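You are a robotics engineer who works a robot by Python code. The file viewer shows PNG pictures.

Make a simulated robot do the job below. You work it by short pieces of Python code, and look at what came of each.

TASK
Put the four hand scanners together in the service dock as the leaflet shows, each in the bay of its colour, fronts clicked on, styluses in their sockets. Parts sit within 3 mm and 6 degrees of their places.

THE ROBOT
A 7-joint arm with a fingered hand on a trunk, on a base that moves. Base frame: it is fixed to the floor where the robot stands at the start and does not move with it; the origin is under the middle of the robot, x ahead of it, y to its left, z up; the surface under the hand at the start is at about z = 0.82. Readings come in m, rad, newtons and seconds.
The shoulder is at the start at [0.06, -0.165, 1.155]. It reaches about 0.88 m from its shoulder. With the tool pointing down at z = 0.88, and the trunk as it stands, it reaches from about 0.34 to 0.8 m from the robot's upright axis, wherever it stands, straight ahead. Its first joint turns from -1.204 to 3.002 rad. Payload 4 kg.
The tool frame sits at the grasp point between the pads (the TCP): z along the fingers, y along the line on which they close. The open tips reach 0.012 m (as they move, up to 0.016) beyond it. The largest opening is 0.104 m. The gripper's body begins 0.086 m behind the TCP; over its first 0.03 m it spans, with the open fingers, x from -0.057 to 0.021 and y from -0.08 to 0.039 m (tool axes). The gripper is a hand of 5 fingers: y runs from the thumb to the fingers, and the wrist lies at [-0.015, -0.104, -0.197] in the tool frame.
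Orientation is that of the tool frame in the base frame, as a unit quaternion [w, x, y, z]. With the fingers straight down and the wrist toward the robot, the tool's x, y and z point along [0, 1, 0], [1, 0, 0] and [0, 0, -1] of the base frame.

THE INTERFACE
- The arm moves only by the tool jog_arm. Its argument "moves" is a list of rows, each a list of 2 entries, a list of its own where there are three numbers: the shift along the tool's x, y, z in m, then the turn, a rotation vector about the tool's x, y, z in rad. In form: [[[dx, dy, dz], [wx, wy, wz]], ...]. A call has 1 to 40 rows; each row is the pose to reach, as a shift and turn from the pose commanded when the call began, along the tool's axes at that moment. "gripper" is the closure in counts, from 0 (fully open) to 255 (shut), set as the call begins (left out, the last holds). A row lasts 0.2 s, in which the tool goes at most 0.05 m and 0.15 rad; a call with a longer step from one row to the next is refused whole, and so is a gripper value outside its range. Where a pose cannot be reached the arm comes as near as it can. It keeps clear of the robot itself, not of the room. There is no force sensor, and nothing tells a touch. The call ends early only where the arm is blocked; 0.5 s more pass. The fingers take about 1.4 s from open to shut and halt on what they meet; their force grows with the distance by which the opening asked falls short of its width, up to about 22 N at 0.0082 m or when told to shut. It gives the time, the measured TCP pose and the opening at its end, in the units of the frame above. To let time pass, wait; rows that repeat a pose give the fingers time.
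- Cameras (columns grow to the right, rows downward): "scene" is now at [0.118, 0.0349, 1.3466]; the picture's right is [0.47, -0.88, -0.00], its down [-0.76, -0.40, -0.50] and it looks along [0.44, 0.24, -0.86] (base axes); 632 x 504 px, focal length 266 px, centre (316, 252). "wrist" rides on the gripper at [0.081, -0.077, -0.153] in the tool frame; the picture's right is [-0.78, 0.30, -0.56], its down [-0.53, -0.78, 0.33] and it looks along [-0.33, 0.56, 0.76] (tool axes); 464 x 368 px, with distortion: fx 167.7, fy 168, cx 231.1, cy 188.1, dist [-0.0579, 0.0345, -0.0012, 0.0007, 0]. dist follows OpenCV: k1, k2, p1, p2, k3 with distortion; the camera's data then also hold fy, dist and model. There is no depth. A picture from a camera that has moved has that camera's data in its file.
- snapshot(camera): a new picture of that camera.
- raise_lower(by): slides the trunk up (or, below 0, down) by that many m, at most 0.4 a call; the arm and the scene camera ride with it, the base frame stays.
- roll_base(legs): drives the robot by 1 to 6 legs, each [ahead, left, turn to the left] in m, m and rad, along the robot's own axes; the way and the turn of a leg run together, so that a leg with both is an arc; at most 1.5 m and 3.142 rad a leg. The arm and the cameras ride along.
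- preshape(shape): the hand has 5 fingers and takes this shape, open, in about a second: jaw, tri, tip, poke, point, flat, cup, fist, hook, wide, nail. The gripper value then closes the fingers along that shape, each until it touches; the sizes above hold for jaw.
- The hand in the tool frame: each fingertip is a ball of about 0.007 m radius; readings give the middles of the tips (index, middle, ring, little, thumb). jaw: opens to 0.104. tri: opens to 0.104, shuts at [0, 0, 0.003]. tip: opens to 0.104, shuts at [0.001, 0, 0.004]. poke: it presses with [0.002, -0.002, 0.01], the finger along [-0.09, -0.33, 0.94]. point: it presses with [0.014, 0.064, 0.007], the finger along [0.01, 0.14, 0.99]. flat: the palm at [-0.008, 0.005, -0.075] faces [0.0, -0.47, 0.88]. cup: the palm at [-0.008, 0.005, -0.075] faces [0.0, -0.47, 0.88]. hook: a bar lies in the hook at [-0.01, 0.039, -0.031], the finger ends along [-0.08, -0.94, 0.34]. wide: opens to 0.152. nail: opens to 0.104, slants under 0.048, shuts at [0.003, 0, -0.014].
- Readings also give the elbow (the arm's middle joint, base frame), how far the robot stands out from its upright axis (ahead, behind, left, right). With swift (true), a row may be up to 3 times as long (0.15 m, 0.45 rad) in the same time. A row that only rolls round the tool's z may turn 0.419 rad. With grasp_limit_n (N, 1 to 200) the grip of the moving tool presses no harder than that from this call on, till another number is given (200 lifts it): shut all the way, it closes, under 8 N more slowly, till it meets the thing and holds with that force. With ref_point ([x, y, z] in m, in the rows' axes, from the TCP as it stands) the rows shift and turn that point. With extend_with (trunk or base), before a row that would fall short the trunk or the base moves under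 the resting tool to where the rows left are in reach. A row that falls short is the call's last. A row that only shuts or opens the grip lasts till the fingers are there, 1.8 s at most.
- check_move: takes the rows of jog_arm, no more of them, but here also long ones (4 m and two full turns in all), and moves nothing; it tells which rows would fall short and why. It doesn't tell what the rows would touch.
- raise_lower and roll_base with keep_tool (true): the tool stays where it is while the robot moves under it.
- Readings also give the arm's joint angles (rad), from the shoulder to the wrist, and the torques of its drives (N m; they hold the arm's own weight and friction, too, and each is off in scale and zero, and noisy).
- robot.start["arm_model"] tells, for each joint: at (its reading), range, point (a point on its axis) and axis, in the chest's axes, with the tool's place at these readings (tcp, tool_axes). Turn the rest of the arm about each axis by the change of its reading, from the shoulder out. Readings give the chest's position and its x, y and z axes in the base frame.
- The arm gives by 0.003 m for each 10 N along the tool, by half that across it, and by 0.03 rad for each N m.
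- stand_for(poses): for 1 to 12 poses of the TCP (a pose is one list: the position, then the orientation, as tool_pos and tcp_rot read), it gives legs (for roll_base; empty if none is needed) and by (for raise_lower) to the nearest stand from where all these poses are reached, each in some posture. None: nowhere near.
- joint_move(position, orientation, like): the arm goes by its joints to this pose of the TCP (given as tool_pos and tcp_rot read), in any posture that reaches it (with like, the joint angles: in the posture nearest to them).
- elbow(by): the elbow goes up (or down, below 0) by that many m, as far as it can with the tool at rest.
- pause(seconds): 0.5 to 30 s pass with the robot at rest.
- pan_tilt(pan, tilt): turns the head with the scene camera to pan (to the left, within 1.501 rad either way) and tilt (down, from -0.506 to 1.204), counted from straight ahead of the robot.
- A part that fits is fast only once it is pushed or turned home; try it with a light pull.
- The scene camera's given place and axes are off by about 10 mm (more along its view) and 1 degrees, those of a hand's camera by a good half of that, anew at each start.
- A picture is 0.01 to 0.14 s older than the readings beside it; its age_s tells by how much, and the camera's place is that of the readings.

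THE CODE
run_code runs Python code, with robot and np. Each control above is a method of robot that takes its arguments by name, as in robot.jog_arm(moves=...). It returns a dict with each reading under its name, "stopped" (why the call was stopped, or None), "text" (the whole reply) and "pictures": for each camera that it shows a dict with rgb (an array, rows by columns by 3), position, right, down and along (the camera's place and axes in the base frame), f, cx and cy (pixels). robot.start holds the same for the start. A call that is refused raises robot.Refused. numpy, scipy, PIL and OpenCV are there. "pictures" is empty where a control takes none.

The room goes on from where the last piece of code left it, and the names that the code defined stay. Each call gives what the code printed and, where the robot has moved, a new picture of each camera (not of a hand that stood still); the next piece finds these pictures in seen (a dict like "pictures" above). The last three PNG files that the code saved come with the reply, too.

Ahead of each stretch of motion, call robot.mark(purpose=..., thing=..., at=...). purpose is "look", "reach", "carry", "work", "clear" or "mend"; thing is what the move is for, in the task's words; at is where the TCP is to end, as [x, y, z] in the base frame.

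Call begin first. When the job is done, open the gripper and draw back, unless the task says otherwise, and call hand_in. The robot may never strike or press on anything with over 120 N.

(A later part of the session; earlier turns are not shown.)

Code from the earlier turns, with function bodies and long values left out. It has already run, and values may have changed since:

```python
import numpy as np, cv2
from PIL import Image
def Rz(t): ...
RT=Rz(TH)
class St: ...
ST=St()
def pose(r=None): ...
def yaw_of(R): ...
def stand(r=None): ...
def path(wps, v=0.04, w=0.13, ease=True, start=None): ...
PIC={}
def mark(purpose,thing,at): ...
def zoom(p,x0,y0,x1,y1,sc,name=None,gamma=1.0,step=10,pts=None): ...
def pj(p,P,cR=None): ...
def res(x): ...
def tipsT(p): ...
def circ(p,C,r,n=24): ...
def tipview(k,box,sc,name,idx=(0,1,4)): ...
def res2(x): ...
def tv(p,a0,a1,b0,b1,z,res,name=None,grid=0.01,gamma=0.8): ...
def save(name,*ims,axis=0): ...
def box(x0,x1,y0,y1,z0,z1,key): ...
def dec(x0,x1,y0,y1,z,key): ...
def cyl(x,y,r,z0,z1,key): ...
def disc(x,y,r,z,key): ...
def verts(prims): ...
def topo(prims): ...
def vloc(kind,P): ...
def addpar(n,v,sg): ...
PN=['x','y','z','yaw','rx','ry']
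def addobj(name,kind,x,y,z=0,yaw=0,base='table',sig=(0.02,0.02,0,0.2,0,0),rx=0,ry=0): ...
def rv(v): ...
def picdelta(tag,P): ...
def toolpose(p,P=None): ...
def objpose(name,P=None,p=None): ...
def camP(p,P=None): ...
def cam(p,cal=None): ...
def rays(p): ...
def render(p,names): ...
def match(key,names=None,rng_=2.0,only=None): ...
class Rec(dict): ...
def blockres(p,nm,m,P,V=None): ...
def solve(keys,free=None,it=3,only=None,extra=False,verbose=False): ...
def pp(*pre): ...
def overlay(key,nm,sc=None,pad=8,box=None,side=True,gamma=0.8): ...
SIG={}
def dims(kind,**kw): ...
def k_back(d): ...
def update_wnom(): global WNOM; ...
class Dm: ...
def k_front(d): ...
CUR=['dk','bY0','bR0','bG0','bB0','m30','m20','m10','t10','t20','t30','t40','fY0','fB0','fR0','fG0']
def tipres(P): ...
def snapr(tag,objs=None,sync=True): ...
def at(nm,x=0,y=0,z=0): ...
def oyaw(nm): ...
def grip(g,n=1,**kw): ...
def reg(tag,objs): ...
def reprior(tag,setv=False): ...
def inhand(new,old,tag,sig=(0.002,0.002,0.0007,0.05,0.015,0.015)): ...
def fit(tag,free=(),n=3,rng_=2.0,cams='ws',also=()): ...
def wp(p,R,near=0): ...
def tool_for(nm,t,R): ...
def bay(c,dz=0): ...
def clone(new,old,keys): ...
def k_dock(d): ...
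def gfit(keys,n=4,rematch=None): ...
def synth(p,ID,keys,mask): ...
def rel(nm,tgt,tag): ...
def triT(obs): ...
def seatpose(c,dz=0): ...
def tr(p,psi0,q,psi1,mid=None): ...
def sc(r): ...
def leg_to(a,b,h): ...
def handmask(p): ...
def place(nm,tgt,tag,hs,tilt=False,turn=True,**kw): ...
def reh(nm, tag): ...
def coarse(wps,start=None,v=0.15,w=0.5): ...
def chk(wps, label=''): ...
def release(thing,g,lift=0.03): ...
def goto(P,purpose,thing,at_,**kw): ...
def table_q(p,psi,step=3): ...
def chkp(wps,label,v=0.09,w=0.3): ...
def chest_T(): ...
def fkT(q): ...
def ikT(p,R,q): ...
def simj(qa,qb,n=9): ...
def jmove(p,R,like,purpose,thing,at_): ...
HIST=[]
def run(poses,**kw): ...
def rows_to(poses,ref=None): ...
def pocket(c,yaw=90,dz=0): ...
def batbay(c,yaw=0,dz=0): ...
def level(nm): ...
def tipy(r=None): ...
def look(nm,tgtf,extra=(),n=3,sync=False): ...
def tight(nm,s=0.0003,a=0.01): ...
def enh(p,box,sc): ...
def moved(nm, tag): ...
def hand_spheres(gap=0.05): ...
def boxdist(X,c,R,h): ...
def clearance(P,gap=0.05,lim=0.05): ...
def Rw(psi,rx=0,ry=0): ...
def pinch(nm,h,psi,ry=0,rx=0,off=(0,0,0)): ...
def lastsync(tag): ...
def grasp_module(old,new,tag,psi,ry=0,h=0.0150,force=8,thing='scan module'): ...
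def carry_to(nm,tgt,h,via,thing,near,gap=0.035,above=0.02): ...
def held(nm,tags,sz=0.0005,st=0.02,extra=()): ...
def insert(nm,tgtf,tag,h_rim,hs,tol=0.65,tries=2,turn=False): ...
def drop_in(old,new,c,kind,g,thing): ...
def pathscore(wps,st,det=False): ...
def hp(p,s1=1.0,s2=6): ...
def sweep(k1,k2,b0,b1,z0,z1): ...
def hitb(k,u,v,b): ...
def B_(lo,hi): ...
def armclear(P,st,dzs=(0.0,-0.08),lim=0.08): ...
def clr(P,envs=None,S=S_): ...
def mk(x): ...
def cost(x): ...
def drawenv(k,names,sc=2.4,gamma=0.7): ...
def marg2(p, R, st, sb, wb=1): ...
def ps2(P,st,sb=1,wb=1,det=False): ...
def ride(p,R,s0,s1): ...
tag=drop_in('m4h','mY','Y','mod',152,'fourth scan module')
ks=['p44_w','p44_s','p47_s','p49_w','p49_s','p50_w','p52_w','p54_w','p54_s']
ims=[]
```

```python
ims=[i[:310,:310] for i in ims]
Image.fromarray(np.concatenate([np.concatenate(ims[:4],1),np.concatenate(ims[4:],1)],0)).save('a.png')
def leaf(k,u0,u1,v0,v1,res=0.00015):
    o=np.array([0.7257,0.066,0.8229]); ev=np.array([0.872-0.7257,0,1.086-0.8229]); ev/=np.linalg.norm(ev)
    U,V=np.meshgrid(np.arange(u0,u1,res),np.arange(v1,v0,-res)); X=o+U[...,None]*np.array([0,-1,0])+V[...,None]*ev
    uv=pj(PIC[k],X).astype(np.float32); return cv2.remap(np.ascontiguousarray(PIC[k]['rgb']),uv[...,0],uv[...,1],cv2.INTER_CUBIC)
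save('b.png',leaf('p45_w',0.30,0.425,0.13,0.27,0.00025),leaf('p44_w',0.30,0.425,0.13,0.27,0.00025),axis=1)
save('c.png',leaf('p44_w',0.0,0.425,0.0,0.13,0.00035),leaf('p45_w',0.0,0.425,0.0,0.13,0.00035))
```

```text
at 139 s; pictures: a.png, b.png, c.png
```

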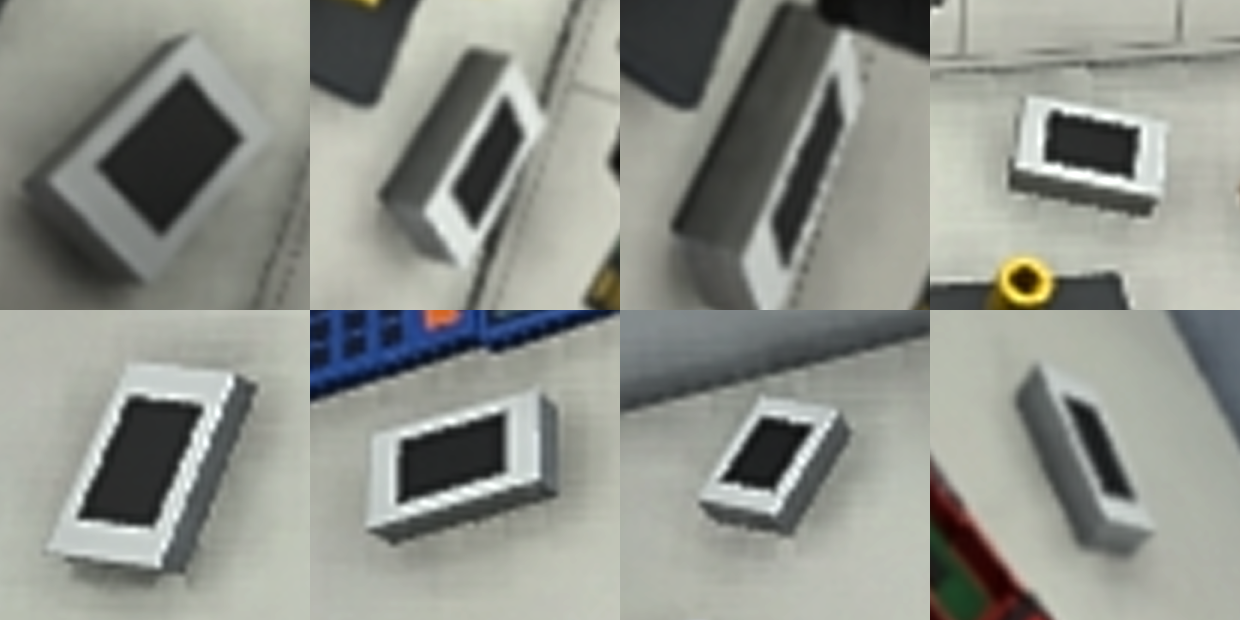

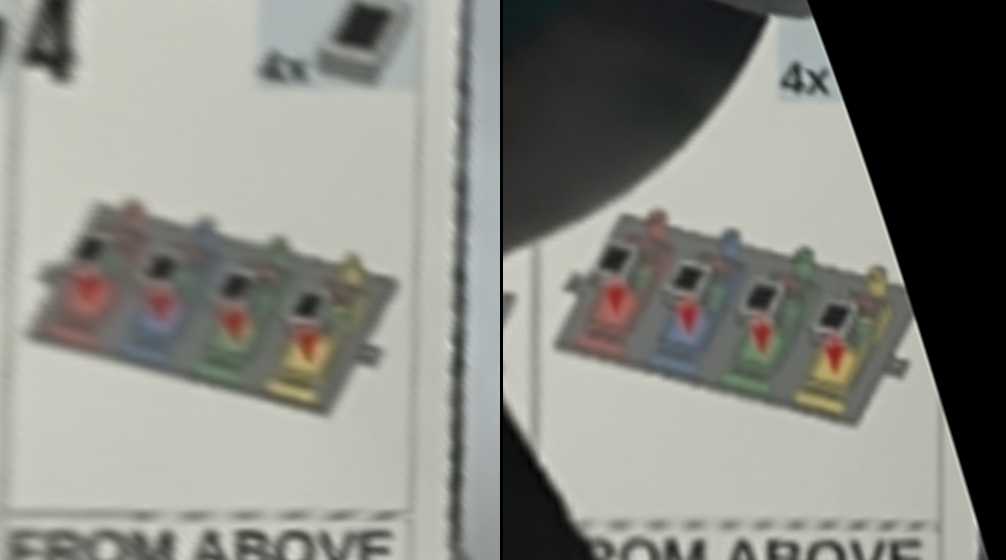

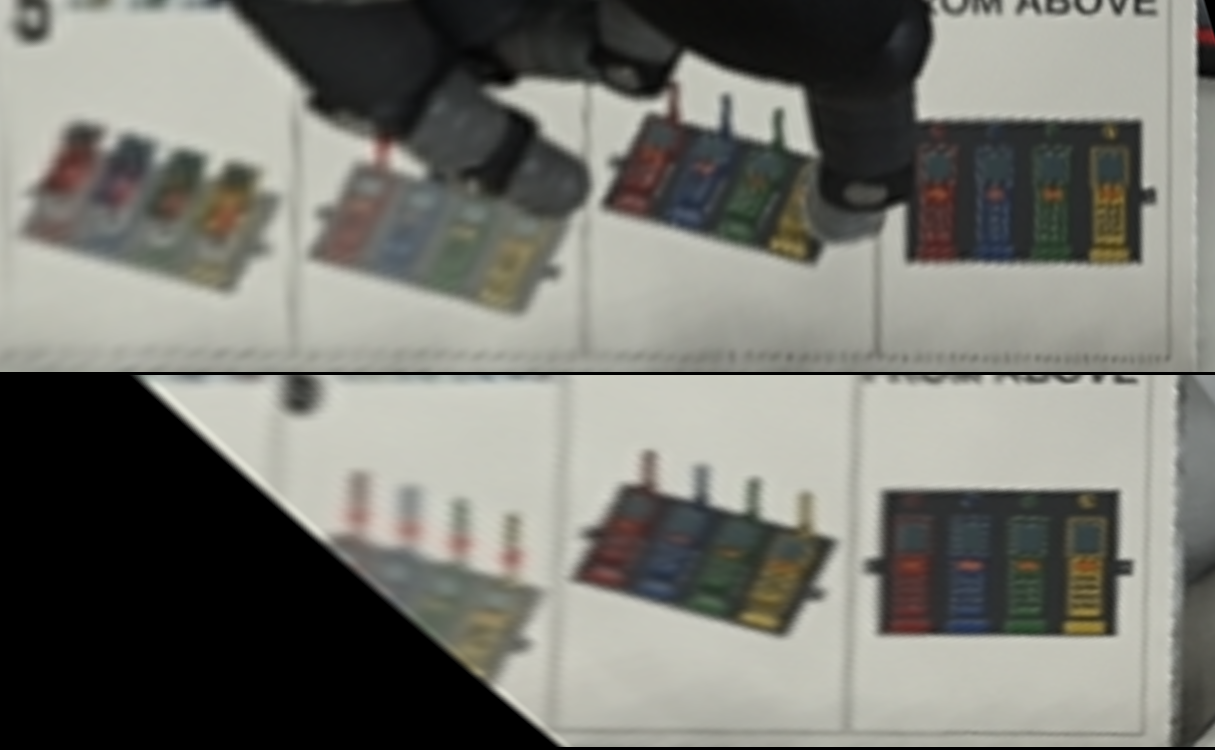

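```python
st=stand(); print(st)
for nm in ('t10','t20','t30','t40'): print(nm,at(nm,0,0,0).round(4),round(oyaw(nm),1))
def seg(A,B,h=0.05):
    return path([(A[0],A[1],A[2]+h,*A[3:]),(B[0],B[1],B[2]+h,*B[3:]),B],v=0.03,w=0.12,start=(np.array(A[:3]),Rw(*A[3:])))
def W(p,psi,ry=0): return (p[0],p[1],p[2],psi,0,ry)
bb=lambda c:batbay(c)[0]+[0,0,0.022]
now=wp(*ST.cmd,near=90)
for name,seq in {'A':[now,W(pinch('t40',0.0145,71.6),71.6),W(bb('Y'),0),W(pinch('t20',0.0145,-2),-2),W(bb('G'),90),W(pinch('t10',0.0145,57,-25),57,-25),W(bb('B'),90,-25),W(pinch('t30',0.0145,64),64),W(bb('R'),90)],
                 'B':[now,W(pinch('t40',0.0145,-18),-18),W(bb('Y'),90),W(pinch('t10',0.0145,57,-25),57,-25),W(bb('G'),90,-25),W(pinch('t20',0.0145,88),88),W(bb('B'),0),W(pinch('t30',0.0145,-26),-26),W(bb('R'),0)]}.items():
    print(name)
    for A,B in zip(seq[:-1],seq[1:]):
        Ps=seg(A,B); print(np.round(B,3),'sb1',ps2(Ps,st,1),'sb0',ps2(Ps,st,0),'end',[round(float(marg2(*Ps[-1],st,sb)[0].max()),2) if marg2(*Ps[-1],st,sb)[0] is not None else None for sb in (1,0)],end=' '); clearance(Ps,0.06,0.035)
```

```text
(np.float64(0.08114824157197367), np.float64(0.20104592234058516), np.float64(24.07436404983345), np.float64(1.2214))
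t10 [0.8657 0.2058 0.8229] -33.0
t20 [0.6718 0.3079 0.8229] 88.2
t30 [0.5282 0.3003 0.8229] -26.5
t40 [ 0.6686 -0.1863  0.8229] 71.6
A
[ 0.669 -0.186  0.841 71.6    0.     0.   ] sb1 -0.16 sb0 0.26 end [-0.03, 0.64] clearance {'styli': (0.014, 11, [-0.02, -0.04, -0.12]), 'leaflet': (0.021, 11, [-0.04, 0.02, -0.04])}
[ 0.455 -0.138  0.858  0.     0.     0.   ] sb1 -0.06 sb0 0.2 end [0.25, 0.25] clearance {'leaflet': (0.028, 0, [-0.04, 0.02, -0.04]), 'styli': (0.022, 0, [-0.02, -0.04, -0.12])}
[ 0.672  0.308  0.841 -2.     0.     0.   ] sb1 -0.26 sb0 0.06 end [-0.26, 0.72] clearance {}
[ 0.455 -0.047  0.858 90.     0.     0.   ] sb1 -0.25 sb0 0.26 end [0.49, 0.34] clearance {}
[  0.865   0.206   0.84   57.      0.    -25.   ] sb1 -0.28 sb0 0.33 end [-0.26, 0.78] clearance {'backwall': (0.023, 20, [-0.04, 0.02, -0.04])}
[  0.456   0.042   0.858  90.      0.    -25.   ] sb1 -0.24 sb0 0.08 end [0.16, 0.16] clearance {'backwall': (0.023, 1, [-0.04, 0.02, -0.04])}
[ 0.528  0.3    0.841 64.     0.     0.   ] sb1 -0.11 sb0 0.04 end [-0.11, 0.43] clearance {}
[ 0.457  0.132  0.858 90.     0.     0.   ] sb1 -0.07 sb0 0.18 end [0.26, 0.26] clearance {}
B
[  0.669  -0.186   0.841 -18.      0.      0.   ] sb1 0.35 sb0 0.26 end [0.72, 0.51] clearance {'leaflet': (0.015, 21, [0.01, 0.05, -0.03]), 'styli': (0.034, 21, [-0.02, -0.01, -0.1])}
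[ 0.455 -0.138  0.858 90.     0.     0.   ] sb1 0.34 sb0 0.3 end [0.42, 0.31] clearance {'leaflet': (0.022, 0, [0.01, 0.05, -0.03])}
[  0.865   0.206   0.84   57.      0.    -25.   ] sb1 -0.28 sb0 0.29 end [-0.26, 0.78] clearance {'leaflet': (0.018, 15, [0.0, -0.04, 0.0]), 'backwall': (0.023, 22, [-0.04, 0.02, -0.04])}
[  0.455  -0.047   0.858  90.      0.    -25.   ] sb1 -0.24 sb0 0.21 end [0.33, 0.33] clearance {'backwall': (0.023, 1, [-0.04, 0.02, -0.04])}
[ 0.672  0.308  0.841 88.     0.     0.   ] sb1 -0.2 sb0 0.22 end [-0.2, 0.82] clearance {}
[0.456 0.042 0.858 0.    0.    0.   ] sb1 -9 sb0 -9 end [None, None] clearance {}
[  0.528   0.3     0.841 -26.      0.      0.   ] sb1 -9 sb0 -9 end [-0.37, 0.39] clearance {}
[0.457 0.132 0.858 0.    0.    0.   ] sb1 -9 sb0 -9 end [None, None] clearance {}
at 139 s; pictures: none, as the robot has not moved
```

```python
for h in HIST:
    p,R=pose(h['r']); 
    if np.linalg.norm(h['path'][0][0]-h['path'][-1][0])>0.04: print(p.round(3),round(yaw_of(R)),np.round(h['r']['joint angles'],2),(RT.T@np.array(h['r']['elbow'])).round(2))
def trial(seq,v=0.05,w=0.148,start=None):
    P=[]; A=seq[0]
    for B in seq[1:]:
        P+=path([(A[0],A[1],A[2]+0.05,*A[3:]),(B[0],B[1],B[2]+0.05,*B[3:]),B],v=v,w=w,ease=False,start=(np.array(A[:3]),Rw(*A[3:]))); A=B
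    r=robot.check_move(moves=rows_to(P[:40])); print(len(P),r['text'].split('\n')[0][:330]); return P
t40L=W(pinch('t40',0.0145,71.6),71.6); t40A=W(pinch('t40',0.0145,-18),-18); t40L2=W(pinch('t40',0.0145,71.6,-15),71.6,-15)
trial([now,t40L,W(bb('Y'),0)]); trial([now,t40L2,W(bb('Y'),0,-15)]); trial([now,t40A,W(bb('Y'),90)],0.06,0.2)
trial([now,W(pinch('t30',0.0145,64),64),W(bb('R'),90)])
trial([now,W(pinch('t10',0.0145,57,-25),57,-25),W(bb('R'),90,-25)])
```

```text
[0.665 0.115 0.886] -13 [ 1.45  1.24 -1.86  2.02  0.67 -1.24  1.7 ] [ 0.44 -0.15  1.2 ]
[0.554 0.131 0.868] 88 [ 1.38  1.46 -1.86  1.96  1.91 -0.65 -0.93] [ 0.39 -0.2   1.2 ]
[0.868 0.116 0.861] -32 [ 1.33  0.64 -1.64  0.84  0.87 -1.25  1.34] [0.52 0.03 1.15]
[0.554 0.04  0.866] 89 [ 1.35  1.71 -1.88  1.98  2.02 -0.6  -1.33] [ 0.31 -0.23  1.22]
[ 0.472 -0.238  0.862] 10 [ 1.31  2.27 -2.04  1.87  1.94 -0.27 -0.54] [ 0.13 -0.24  1.27]
[ 0.551 -0.051  0.872] 89 [ 1.63  1.78 -2.07  1.72  2.21 -0.99 -1.53] [ 0.29 -0.24  1.21]
[ 0.553 -0.051  0.972] 85 [ 1.7   2.04 -1.8   2.    2.   -1.01 -1.34] [ 0.2  -0.25  1.2 ]
[ 0.821 -0.442  0.893] 80 [ 2.51  1.94 -2.52  1.02  2.27 -0.99 -2.37] [ 0.39 -0.4   1.12]
[ 0.893 -0.4    0.855] 80 [ 2.46  2.11 -2.33  0.88  2.19 -0.96 -2.42] [ 0.46 -0.36  1.09]
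[ 0.717 -0.239  0.967] 95 [ 1.79  2.5  -1.89  1.98  2.13 -0.83 -2.09] [ 0.28 -0.4   1.16]
[ 0.549 -0.137  0.868] 90 [ 2.    2.37 -2.25  1.84  2.11 -0.78 -2.31] [ 0.11 -0.23  1.11]
19 every row is in reach
18 every row is in reach
24 every row is in reach
17 every row is in reach
23 would fall short: row 22 (row 22: joint 4 at its end (1 is at the shoulder); short by 0.019 m and 0.017 rad; another posture of the arm reaches the last pose; with extend_with the robot looks for a place from which the rows are in reach)
at 139 s; pictures: scene, wrist
```

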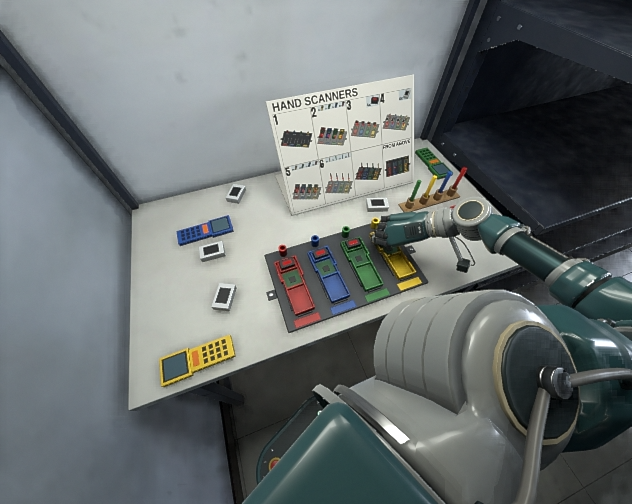

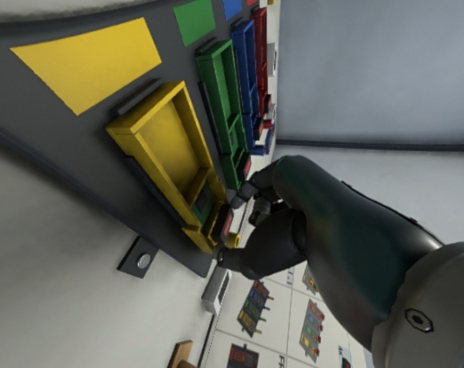

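```python
lastsync('p54'); p0=ST.cmd[0]
goto(path([(p0[0]-0.002,p0[1],p0[2]+0.022,90,0,-44)],v=0.03),'clear','fourth scan module',p0+[0,0,0.022])
def approach(nm,psi,ry,via,g,thing,h=0.0148,up=0.020,gap=0.07,**kw):
    G=pinch(nm,h,psi,ry)
    P=path(list(via)+[(G[0],G[1],G[2]+up+0.018,psi,0,ry),(G[0],G[1],G[2]+up,psi,0,ry)],v=0.045,w=0.145); clearance(P,gap,0.04); print(len(P),'rows')
    goto(P,'reach',thing,G,gripper=g,**kw)
    tag=look(nm,None); print('grasp at',pinch(nm,h,psi,ry).round(4),'yaw',round(oyaw(nm),1),'tipy',tipy()); return tag
tag=approach('t40',71.6,0,[(0.59,-0.15,0.905,85,0,-25)],62,'battery',gap=0.078)
save('a.png',overlay(tag+'_w','t40',gamma=0.9))
```

```text
t 139.2 tcp [ 0.5466 -0.1354  0.8787] yaw 89.79 zaxis [ 0.6935 -0.0015] gap 0.0423 stopped None
   q [ 1.99  2.38 -2.22  1.86  2.11 -0.79 -2.3 ] elbow [ 0.108 -0.232  1.115] stand [ 0.081  0.201 24.07   1.221]
clearance {'styli': (0.016, 6, [0.0, -0.06, -0.04]), 'leaflet': (0.031, 7, [-0.04, 0.02, -0.04])}
8 rows
t 142.1 tcp [ 0.6681 -0.1863  0.8569] yaw 71.86 zaxis [-0.0082  0.0011] gap 0.0799 stopped None
   q [ 1.65  1.5  -2.28  0.99  2.69 -1.1  -1.81] elbow [ 0.376 -0.215  1.209] stand [ 0.083  0.202 24.066  1.22 ]
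p55 tool [ 0.6676 -0.1862  0.8571] yaw 71.90 z [-0.0084  0.0005]  minus cmd [-1.   0.1 -3.7] rot [0.03 0.48 0.3 ]
[('w', 'dk', 1219, 1319, 0.28), ('w', 't40', 122, 169, 0.08), ('s', 'dk', 823, 843, 0.11), ('s', 't40', 43, 57, 0.2)]
p55_w: d0=0.52(0.06) d1=0.02(0.03) d2=-1.53(0.07) d3=0.07(0.01) d4=-0.17(0.02) d5=0.05(0.01)
p55_s: d0=0.04(0.20) d1=-0.84(0.23) d2=-0.41(0.16) d3=0.04(0.02) d4=-0.01(0.02) d5=0.03(0.01)
t40: x=668.25(0.10) y=-185.99(0.09) yaw=71.78(0.25)
grasp at [ 0.6683 -0.186   0.8409] yaw 71.8 tipy 0.0006499999999999978
at 142 s; pictures: scene, wrist, a.png
```

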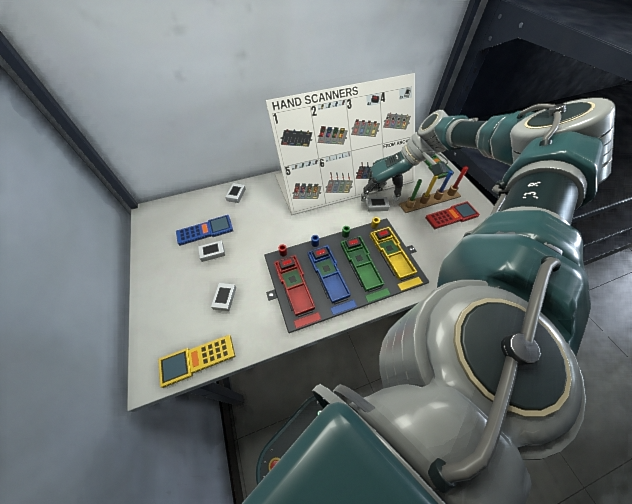

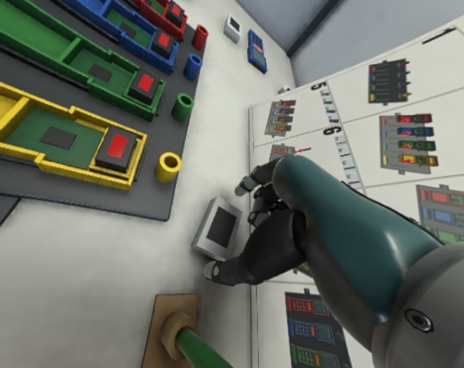

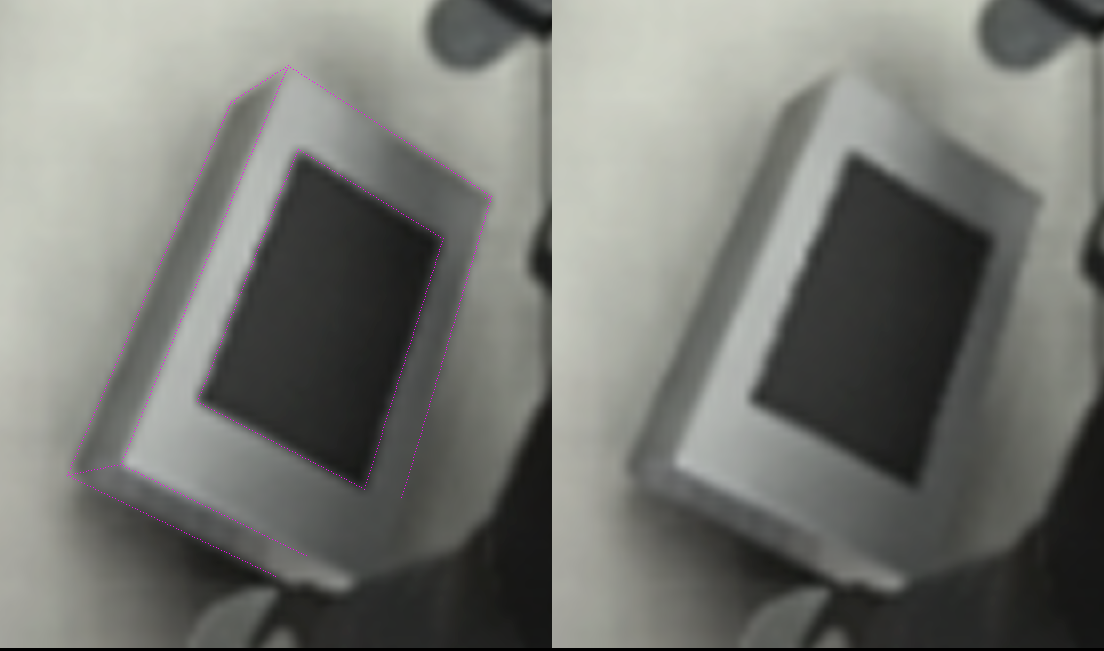

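```python
print(ST.r['fingertips'])
tag=grasp_module('t40','t4h',tag,71.8,0,h=0.0146,force=10,thing='battery')
save('a.png',overlay(tag+'_w','t4h',gamma=0.9))
```

```text
[[-0.0001, 0.0459, 0.0037], [-0.0088, -0.0029, -0.0479], [-0.0252, -0.0062, -0.056], [-0.037, -0.0078, -0.0624], [-0.0004, -0.0472, 0.0028]]
t 143.0 tcp [ 0.6687 -0.185   0.8445] yaw 71.40 zaxis [ 0.0011 -0.0026] gap 0.0799 stopped None
   q [ 1.6   1.48 -2.29  0.98  2.75 -1.07 -1.85] elbow [ 0.377 -0.21   1.208] stand [ 0.083  0.202 24.074  1.22 ]
t 144.9 tcp [ 0.6689 -0.1852  0.8445] yaw 71.40 zaxis [ 0.0011 -0.0026] gap 0.0567 stopped None
   q [ 1.6   1.48 -2.29  0.98  2.76 -1.07 -1.86] elbow [ 0.377 -0.21   1.208] stand [ 0.083  0.202 24.074  1.22 ]
   tips [[0.0004, 0.0326, 0.0037], [-0.009, -0.0037, -0.0542], [-0.0244, -0.0069, -0.0613], [-0.0357, -0.0083, -0.0669], [0.0003, -0.0389, 0.0029]]
p56 tool [ 0.6692 -0.1856  0.845 ] yaw 71.47 z [ 0.0024 -0.0019]  minus cmd [0.9 0.4 4.3] rot [-0.11 -0.14 -0.33]
[('w', 'dk', 1113, 1195, 0.27), ('w', 't40', 133, 141, 0.11), ('s', 'dk', 823, 842, 0.11), ('s', 't40', 33, 41, 0.18)]
p56_w: d0=-1.00(0.06) d1=0.35(0.03) d2=-1.43(0.07) d3=0.01(0.01) d4=-0.06(0.02) d5=-0.01(0.01)
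p56_s: d0=0.15(0.20) d1=-0.84(0.23) d2=-0.49(0.16) d3=0.03(0.02) d4=-0.01(0.02) d5=0.03(0.01)
t40: x=667.49(0.09) y=-189.13(0.10) yaw=71.48(0.20)
t4h: x=0.00(0.00) y=3.55(0.00) z=-21.15(0.00) yaw=-89.98(0.00) rx=-0.04(0.00) ry=-0.22(0.00)
tipy 0.00315
at 145 s; pictures: scene, wrist, a.png
```

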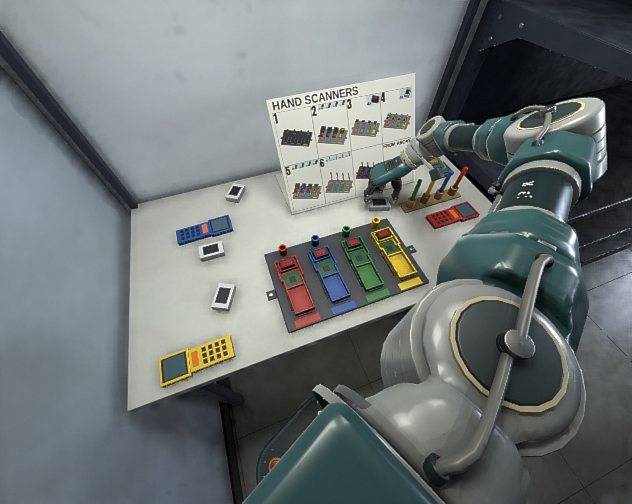

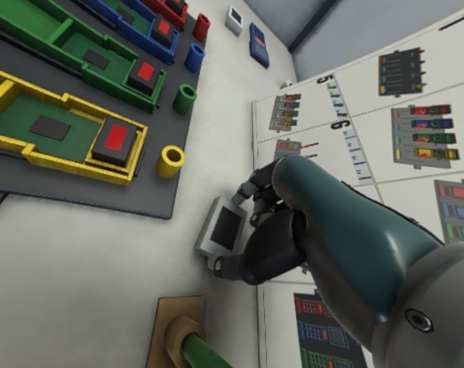

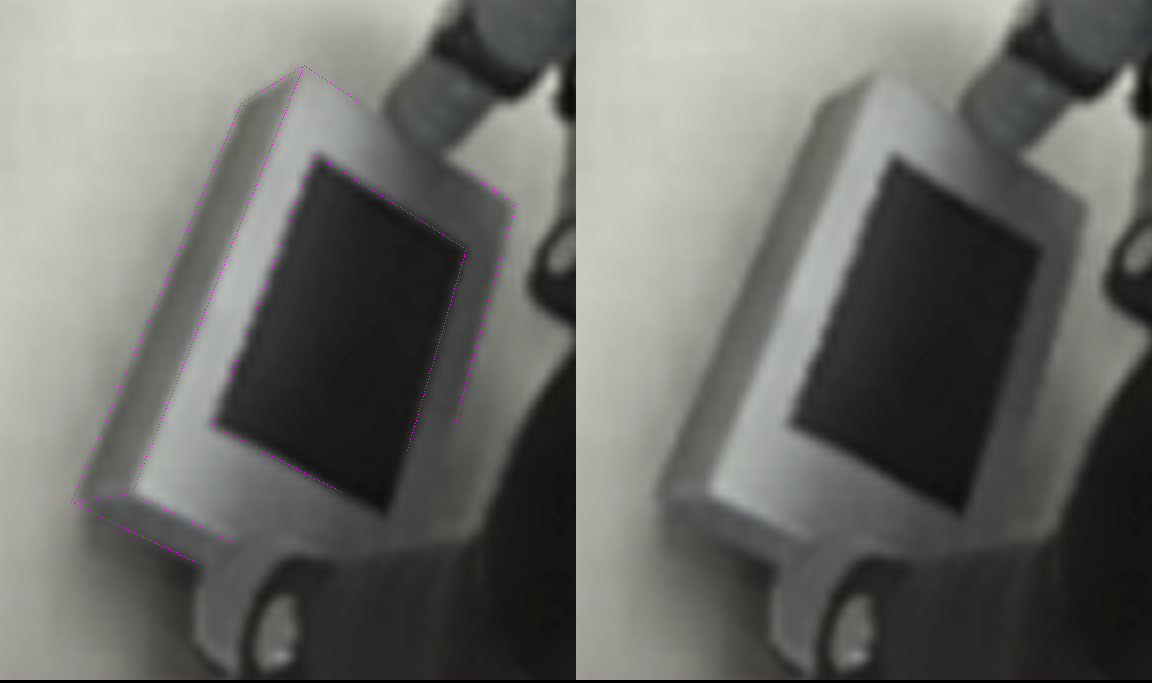

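```python
CUR[CUR.index('t4h')]='t40'
def grasp2(old,new,tag,psi,ry=0,h=0.0146,force=10,thing='battery',purpose='reach',tol=(0.0013,0.0016),off=(0,0,0)):
    lastsync(tag); G=pinch(old,h,psi,ry,off=off)
    goto(path([(*G,psi,0,ry)],v=0.012),purpose,thing,G)
    for i in range(2):
        tag=look(old,None); G=pinch(old,h,psi,ry,off=off); e=toolpose(PIC[tag+'_w'])[0]-G; print('   off the grasp point',(e*1000).round(1))
        if -tol[1]<e[2]<tol[0] and np.abs(e[:2]).max()<0.0025: break
        if i==1: return tag
        lastsync(tag); run([(G,Rw(psi,0,ry))])
    grip(255,grasp_limit_n=force)
    tag=look(old,None)
    inhand(new,old,tag,sig=(0.0015,0.0015,0.0007,0.05,0.04,0.04)); pp(new); print('tipy',tipy())
    lastsync(tag); return tag
mark('mend','battery',pinch('t40',0.0146,71.5)); grip(76)
tag=look('t40',None)
tag=grasp2('t40','t4h',tag,71.5,0,purpose='mend')
save('a.png',overlay(tag+'_w',[o for o in CUR if o[:2]=='t4'][0],gamma=0.9))
```

```text
t 146.4 tcp [ 0.6689 -0.1853  0.8441] yaw 71.40 zaxis [ 0.0011 -0.0026] gap 0.0745 stopped None
   q [ 1.6   1.48 -2.29  0.97  2.76 -1.07 -1.86] elbow [ 0.377 -0.21   1.208] stand [ 0.083  0.202 24.074  1.22 ]
   tips [[0.0005, 0.0436, 0.0051], [-0.0087, -0.0039, -0.0477], [-0.025, -0.0069, -0.0561], [-0.0357, -0.0093, -0.0634], [0.001, -0.0455, 0.0035]]
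p57 tool [ 0.6692 -0.1858  0.8446] yaw 71.46 z [ 0.0022 -0.0017]  minus cmd [ 0.7 -0.1  0.6] rot [0.01 0.07 0.  ]
[('w', 'dk', 1095, 1202, 0.26), ('w', 't40', 113, 156, 0.11), ('s', 'dk', 820, 838, 0.11), ('s', 't40', 39, 42, 0.18)]
p57_w: d0=-0.96(0.06) d1=0.37(0.03) d2=-1.58(0.07) d3=0.01(0.01) d4=-0.05(0.02) d5=0.01(0.01)
p57_s: d0=0.11(0.20) d1=-0.85(0.23) d2=-0.32(0.16) d3=0.03(0.02) d4=-0.01(0.02) d5=0.03(0.01)
t40: x=667.52(0.10) y=-189.27(0.10) yaw=71.63(0.25)
t 147.0 tcp [ 0.6675 -0.1887  0.8407] yaw 71.40 zaxis [ 0.0011 -0.0026] gap 0.0741 stopped None
   q [ 1.58  1.48 -2.29  0.97  2.78 -1.07 -1.87] elbow [ 0.38  -0.207  1.206] stand [ 0.083  0.202 24.074  1.22 ]
p58 tool [ 0.6677 -0.1888  0.8414] yaw 71.40 z [ 0.003 -0.001]  minus cmd [0.2 0.5 0.8] rot [-0.06 -0.17 -0.1 ]
[('w', 'dk', 1118, 1216, 0.27), ('w', 't40', 105, 151, 0.09), ('s', 'dk', 825, 840, 0.11), ('s', 't40', 39, 39, 0.14)]
p58_w: d0=-0.18(0.06) d1=0.67(0.03) d2=-0.59(0.07) d3=-0.00(0.01) d4=-0.02(0.02) d5=0.06(0.01)
p58_s: d0=0.12(0.20) d1=-0.78(0.24) d2=-0.34(0.16) d3=0.04(0.02) d4=-0.01(0.02) d5=0.03(0.01)
t40: x=667.57(0.10) y=-189.31(0.10) yaw=71.75(0.26)
   off the grasp point [0.2 1.1 0.9]
t 148.5 tcp [ 0.6673 -0.1889  0.8406] yaw 71.40 zaxis [ 0.0011 -0.0026] gap 0.0569 stopped None
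   q [ 1.58  1.48 -2.29  0.97  2.78 -1.07 -1.87] elbow [ 0.38  -0.207  1.206] stand [ 0.083  0.202 24.066  1.22 ]
   tips [[0.0001, 0.0349, 0.0042], [-0.0091, -0.0037, -0.0522], [-0.0254, -0.007, -0.0609], [-0.035, -0.0078, -0.0661], [-0.0001, -0.0379, 0.0034]]
p59 tool [ 0.6676 -0.1889  0.8413] yaw 71.40 z [ 0.003  -0.0015]  minus cmd [0.1 0.3 0.6] rot [-0.08 -0.17 -0.1 ]
[('w', 'dk', 1121, 1225, 0.27), ('w', 't40', 128, 139, 0.14), ('s', 'dk', 816, 833, 0.11), ('s', 't40', 32, 39, 0.16)]
p59_w: d0=-0.61(0.06) d1=0.75(0.03) d2=-1.23(0.07) d3=0.00(0.01) d4=-0.03(0.02) d5=0.06(0.01)
p59_s: d0=0.05(0.20) d1=-0.83(0.24) d2=-0.30(0.16) d3=0.04(0.02) d4=-0.01(0.02) d5=0.03(0.01)
t40: x=667.14(0.09) y=-190.06(0.11) yaw=71.55(0.21)
t4h: x=-0.47(0.00) y=1.73(0.00) z=-17.93(0.00) yaw=-89.92(0.00) rx=-0.01(0.00) ry=-0.21(0.00)
tipy 0.0015000000000000013
at 149 s; pictures: scene, wrist, a.png
```

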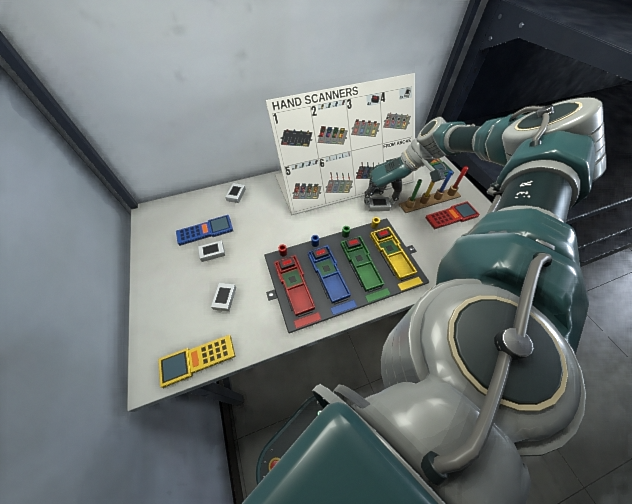

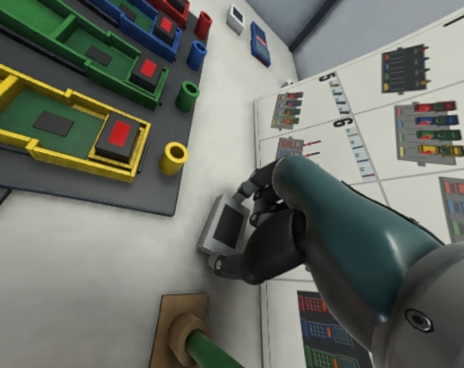

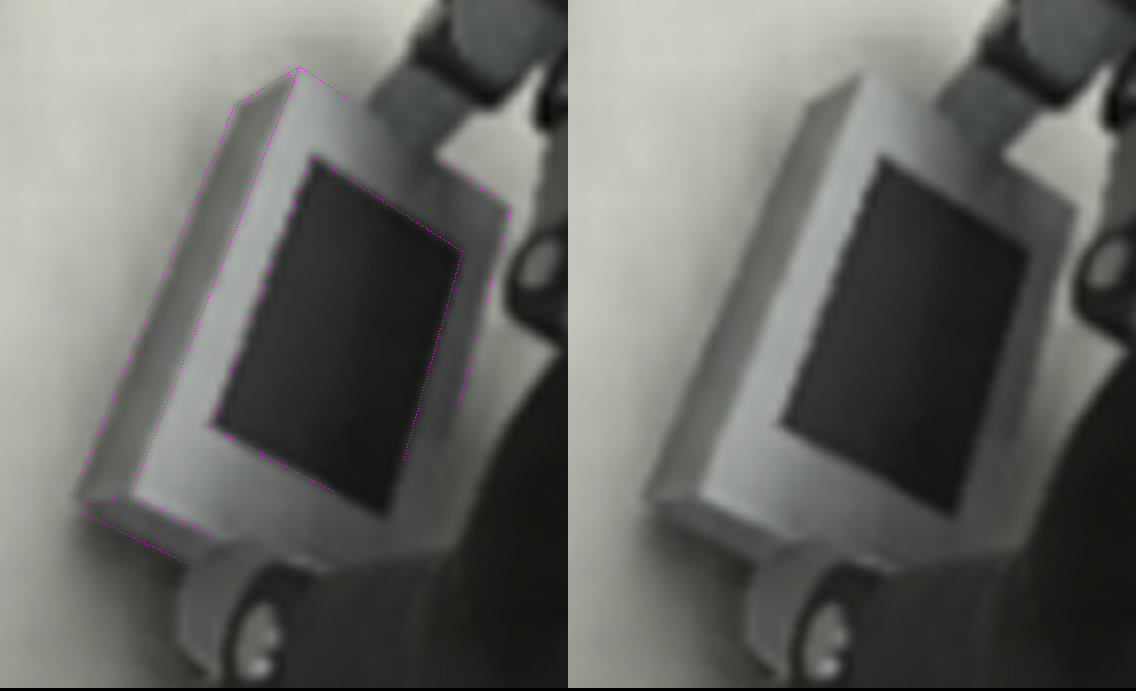

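```python
def btgt(c,flip=False):
    t,R=batbay(c); return (t,R@Rz(np.pi)) if flip else (t,R)
carry_to('t4h',btgt('Y'),0.020,[(0.666,-0.186,0.872,70,0,0),(0.60,-0.158,0.905,48,0,0)],'battery',near=0,gap=0.062,above=0.018)
tag,d,e=look('t4h',lambda:btgt('Y'),extra=['bY'])
save('a.png',overlay(tag+'_w','t4h',gamma=0.9,pad=14,sc=7),overlay(tag+'_s','t4h',gamma=0.9,pad=10,sc=10))
```

```text
[ 0.4567 -0.1375  0.8737  0.0832  0.0113 -0.215 ]
clearance {'leaflet': (0.033, 0, [-0.04, 0.02, -0.04]), 'styli': (0.023, 0, [0.0, -0.05, -0.04])}
12 rows
t 152.1 tcp [ 0.4591 -0.1397  0.8785] yaw 0.14 zaxis [-0.0066  0.0029] gap 0.0566 stopped None
   q [ 1.49  2.39 -2.09  2.28  0.77 -0.55  0.7 ] elbow [ 0.086 -0.238  1.226] stand [ 0.081  0.2   24.074  1.218]
p60 tool [ 0.4599 -0.1394  0.8776] yaw 0.26 z [-0.0088  0.0037]  minus cmd [ 3.2 -1.9  3.9] rot [0.43 0.49 0.18]
[('w', 'dk', 1330, 1426, 0.22), ('w', 'bY', 275, 309, 0.13), ('w', 't4h', 119, 133, 0.11), ('s', 'dk', 789, 808, 0.12), ('s', 'bY', 131, 154, 0.1)]
p60_w: d0=-1.14(0.08) d1=0.25(0.07) d2=0.43(0.07) d3=-0.02(0.02) d4=-0.02(0.02) d5=0.06(0.01)
p60_s: d0=-0.08(0.18) d1=-0.78(0.17) d2=-0.25(0.16) d3=0.04(0.01) d4=-0.01(0.02) d5=0.03(0.01)
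t4h: x=-0.67(0.28) y=1.95(0.39) z=-18.19(0.51) yaw=-90.18(0.28) rx=-0.50(0.61) ry=0.56(0.43)
bY: x=0.58(0.09) y=-135.13(0.06) yaw=0.63(0.06)
  t4h vs place: d(mm) [ 2.37 -1.76 23.15] rot xyz(deg) [-0.36 -0.02 -0.08]
at 152 s; pictures: scene, wrist, a.png
```

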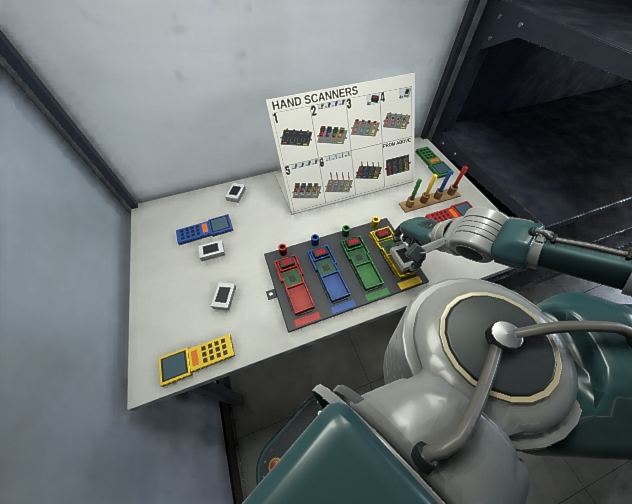

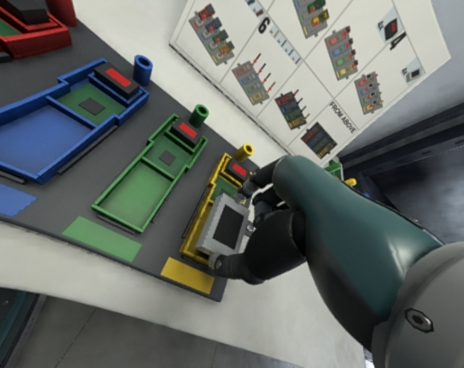

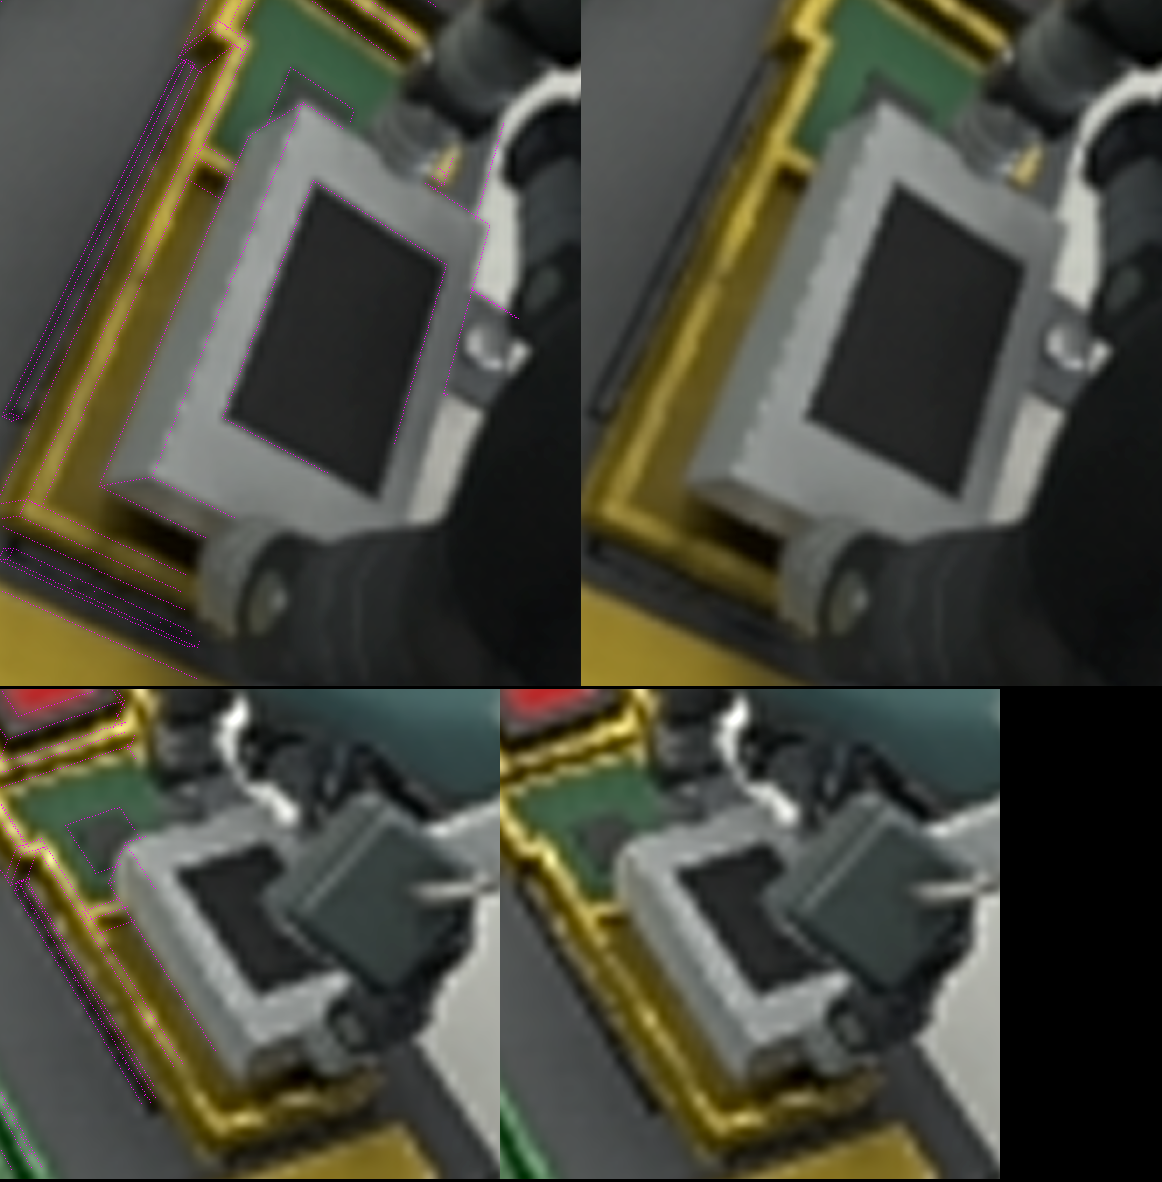

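```python
tag,d,e=insert('t4h',lambda:btgt('Y'),tag,0.0130,[0.0095,0.0062],tol=0.7)
save('a.png',overlay(tag+'_w','t4h',gamma=0.9,pad=14,sc=7))
```

```text
t4h vs place: d(mm) [ 2.37 -1.76 23.15] rot xyz(deg) [-0.36 -0.02 -0.08]
t 152.9 tcp [ 0.455  -0.1372  0.8663] yaw 0.14 zaxis [-0.0055  0.0012] gap 0.0566 stopped None
   q [ 1.52  2.4  -2.14  2.28  0.72 -0.55  0.71] elbow [ 0.085 -0.242  1.217] stand [ 0.081  0.2   24.07   1.218]
p61 tool [ 0.4551 -0.1374  0.866 ] yaw 0.21 z [-0.0084  0.0005]  minus cmd [-2.  -0.2 -0.9] rot [-0.17 -0.   -0.11]
[('w', 'dk', 1276, 1354, 0.22), ('w', 't4h', 127, 132, 0.11), ('s', 'dk', 808, 821, 0.12), ('s', 't4h', 3, 3, 0.16)]
p61_w: d0=0.44(0.06) d1=-0.23(0.06) d2=1.16(0.06) d3=0.05(0.02) d4=-0.05(0.02) d5=0.12(0.01)
p61_s: d0=0.10(0.18) d1=-0.86(0.17) d2=-0.35(0.16) d3=0.04(0.01) d4=-0.00(0.02) d5=0.03(0.01)
t4h: x=-0.55(0.23) y=1.62(0.36) z=-18.49(0.48) yaw=-90.13(0.26) rx=-0.70(0.58) ry=0.64(0.36)
  t4h vs place: d(mm) [-1.08 -0.54 12.57] rot xyz(deg) [-0.57 -0.27 -0.01]
t 153.6 tcp [ 0.4576 -0.136   0.8676] yaw 0.14 zaxis [-0.0055  0.0012] gap 0.0566 stopped None
   q [ 1.52  2.39 -2.14  2.28  0.72 -0.55  0.71] elbow [ 0.086 -0.242  1.215] stand [ 0.081  0.201 24.074  1.218]
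p62 tool [ 0.4571 -0.1359  0.8672] yaw 0.19 z [-0.0078  0.0021]  minus cmd [ 0.3  1.3 -0. ] rot [ 0.05  0.02 -0.15]
[('w', 'dk', 1334, 1416, 0.2), ('w', 't4h', 131, 132, 0.13), ('s', 'dk', 804, 817, 0.12)]
p62_w: d0=-0.10(0.07) d1=-0.75(0.06) d2=0.49(0.06) d3=0.00(0.02) d4=0.01(0.02) d5=0.11(0.01)
p62_s: d0=0.06(0.18) d1=-0.84(0.17) d2=-0.38(0.16) d3=0.05(0.01) d4=-0.01(0.02) d5=0.03(0.01)
t4h: x=-0.00(0.25) y=2.18(0.33) z=-17.94(0.46) yaw=-90.26(0.27) rx=-0.48(0.54) ry=-0.33(0.41)
  t4h vs place: d(mm) [-0.87  1.23 13.56] rot xyz(deg) [ 0.45 -0.02 -0.18]
at 154 s; pictures: scene, wrist, a.png
```

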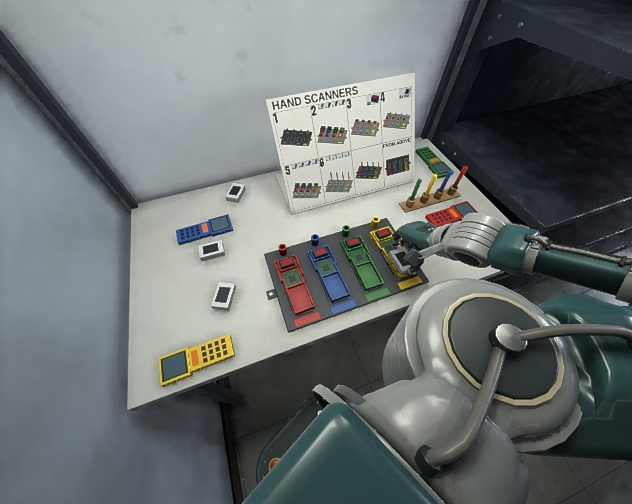

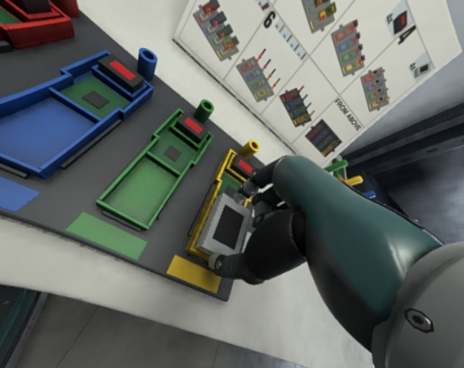

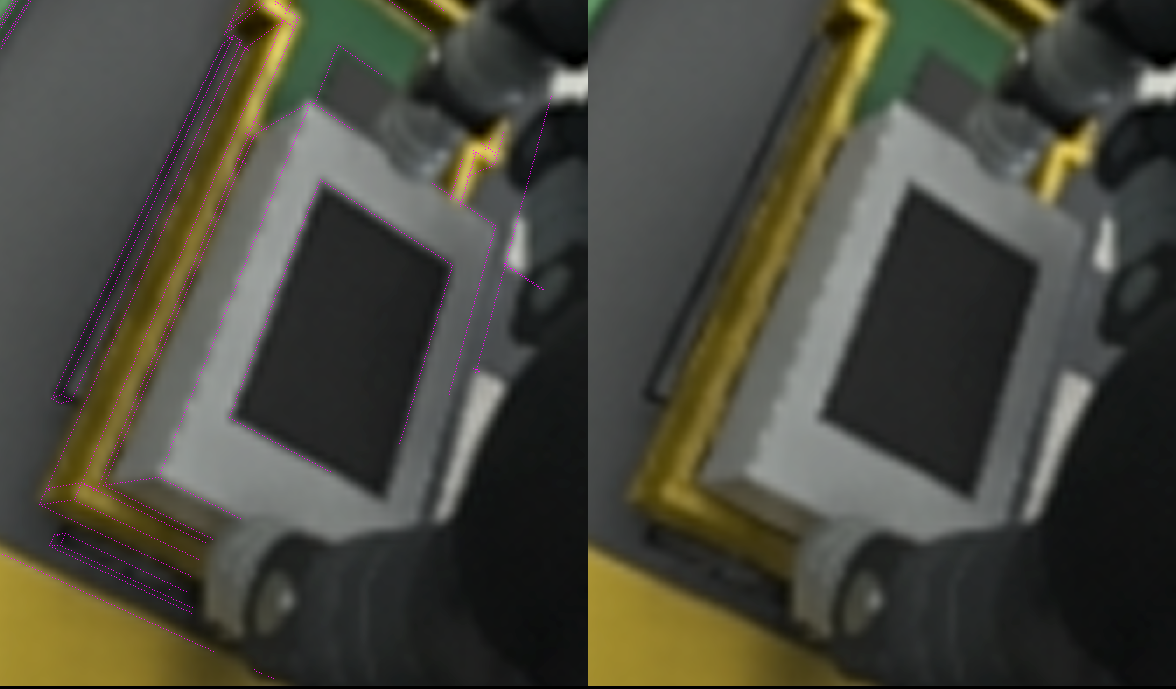

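```python
def joint(nm,tags,sig=(0.0005,0.0005,0.0005,0.02,0.015,0.015)):
    for n_,s_ in zip(PN,sig): SIG[nm+'.'+n_]=s_
    ks=[t+'_'+c for t in tags for c in 'ws']
    for i in range(2):
        for k in ks: match(k,rng_=1.5)
        solve(ks,free=ks+[nm],it=2)
    pp(nm)
joint('t4h',['p60','p61','p62'])
rel('t4h',btgt('Y'),tag)
place('t4h',btgt('Y'),tag,[0.0115,0.009,0.0064],turn=False)
tag,d,e=look('t4h',lambda:btgt('Y'),extra=['bY'])
save('a.png',overlay(tag+'_w','t4h',gamma=0.9,pad=14,sc=7))
```

```text
t4h: x=-0.43(0.19) y=1.88(0.23) z=-18.40(0.34) yaw=-90.16(0.24) rx=-0.69(0.42) ry=0.23(0.36)
  t4h vs place: d(mm) [-0.59  0.8  13.08] rot xyz(deg) [-0.1  -0.24 -0.07]
t 154.5 tcp [ 0.4566 -0.1359  0.8599] yaw 0.14 zaxis [-0.0066  0.0029] gap 0.0566 stopped None
   q [ 1.54  2.39 -2.17  2.26  0.7  -0.54  0.72] elbow [ 0.084 -0.239  1.213] stand [ 0.081  0.2   24.07   1.218]
p63 tool [ 0.4569 -0.1362  0.8602] yaw 0.16 z [-0.0075  0.0024]  minus cmd [-0.1  1.2 -0.3] rot [ 0.01 -0.02 -0.14]
[('w', 'dk', 1284, 1367, 0.21), ('w', 'bY', 253, 301, 0.18), ('w', 't4h', 100, 104, 0.11), ('s', 'dk', 801, 816, 0.12), ('s', 'bY', 111, 128, 0.08)]
p63_w: d0=-0.18(0.06) d1=-0.70(0.06) d2=-0.40(0.06) d3=0.01(0.02) d4=0.01(0.02) d5=0.11(0.01)
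p63_s: d0=0.18(0.18) d1=-0.89(0.17) d2=-0.38(0.16) d3=0.04(0.01) d4=-0.00(0.02) d5=0.03(0.01)
t4h: x=-0.41(0.27) y=1.97(0.26) z=-18.30(0.36) yaw=-90.11(0.28) rx=-0.69(0.45) ry=0.25(0.50)
bY: x=0.56(0.10) y=-135.13(0.06) yaw=0.50(0.07)
  t4h vs place: d(mm) [-0.07  0.08  6.11] rot xyz(deg) [-0.1  -0.24  0.08]
at 155 s; pictures: scene, wrist, a.png
```

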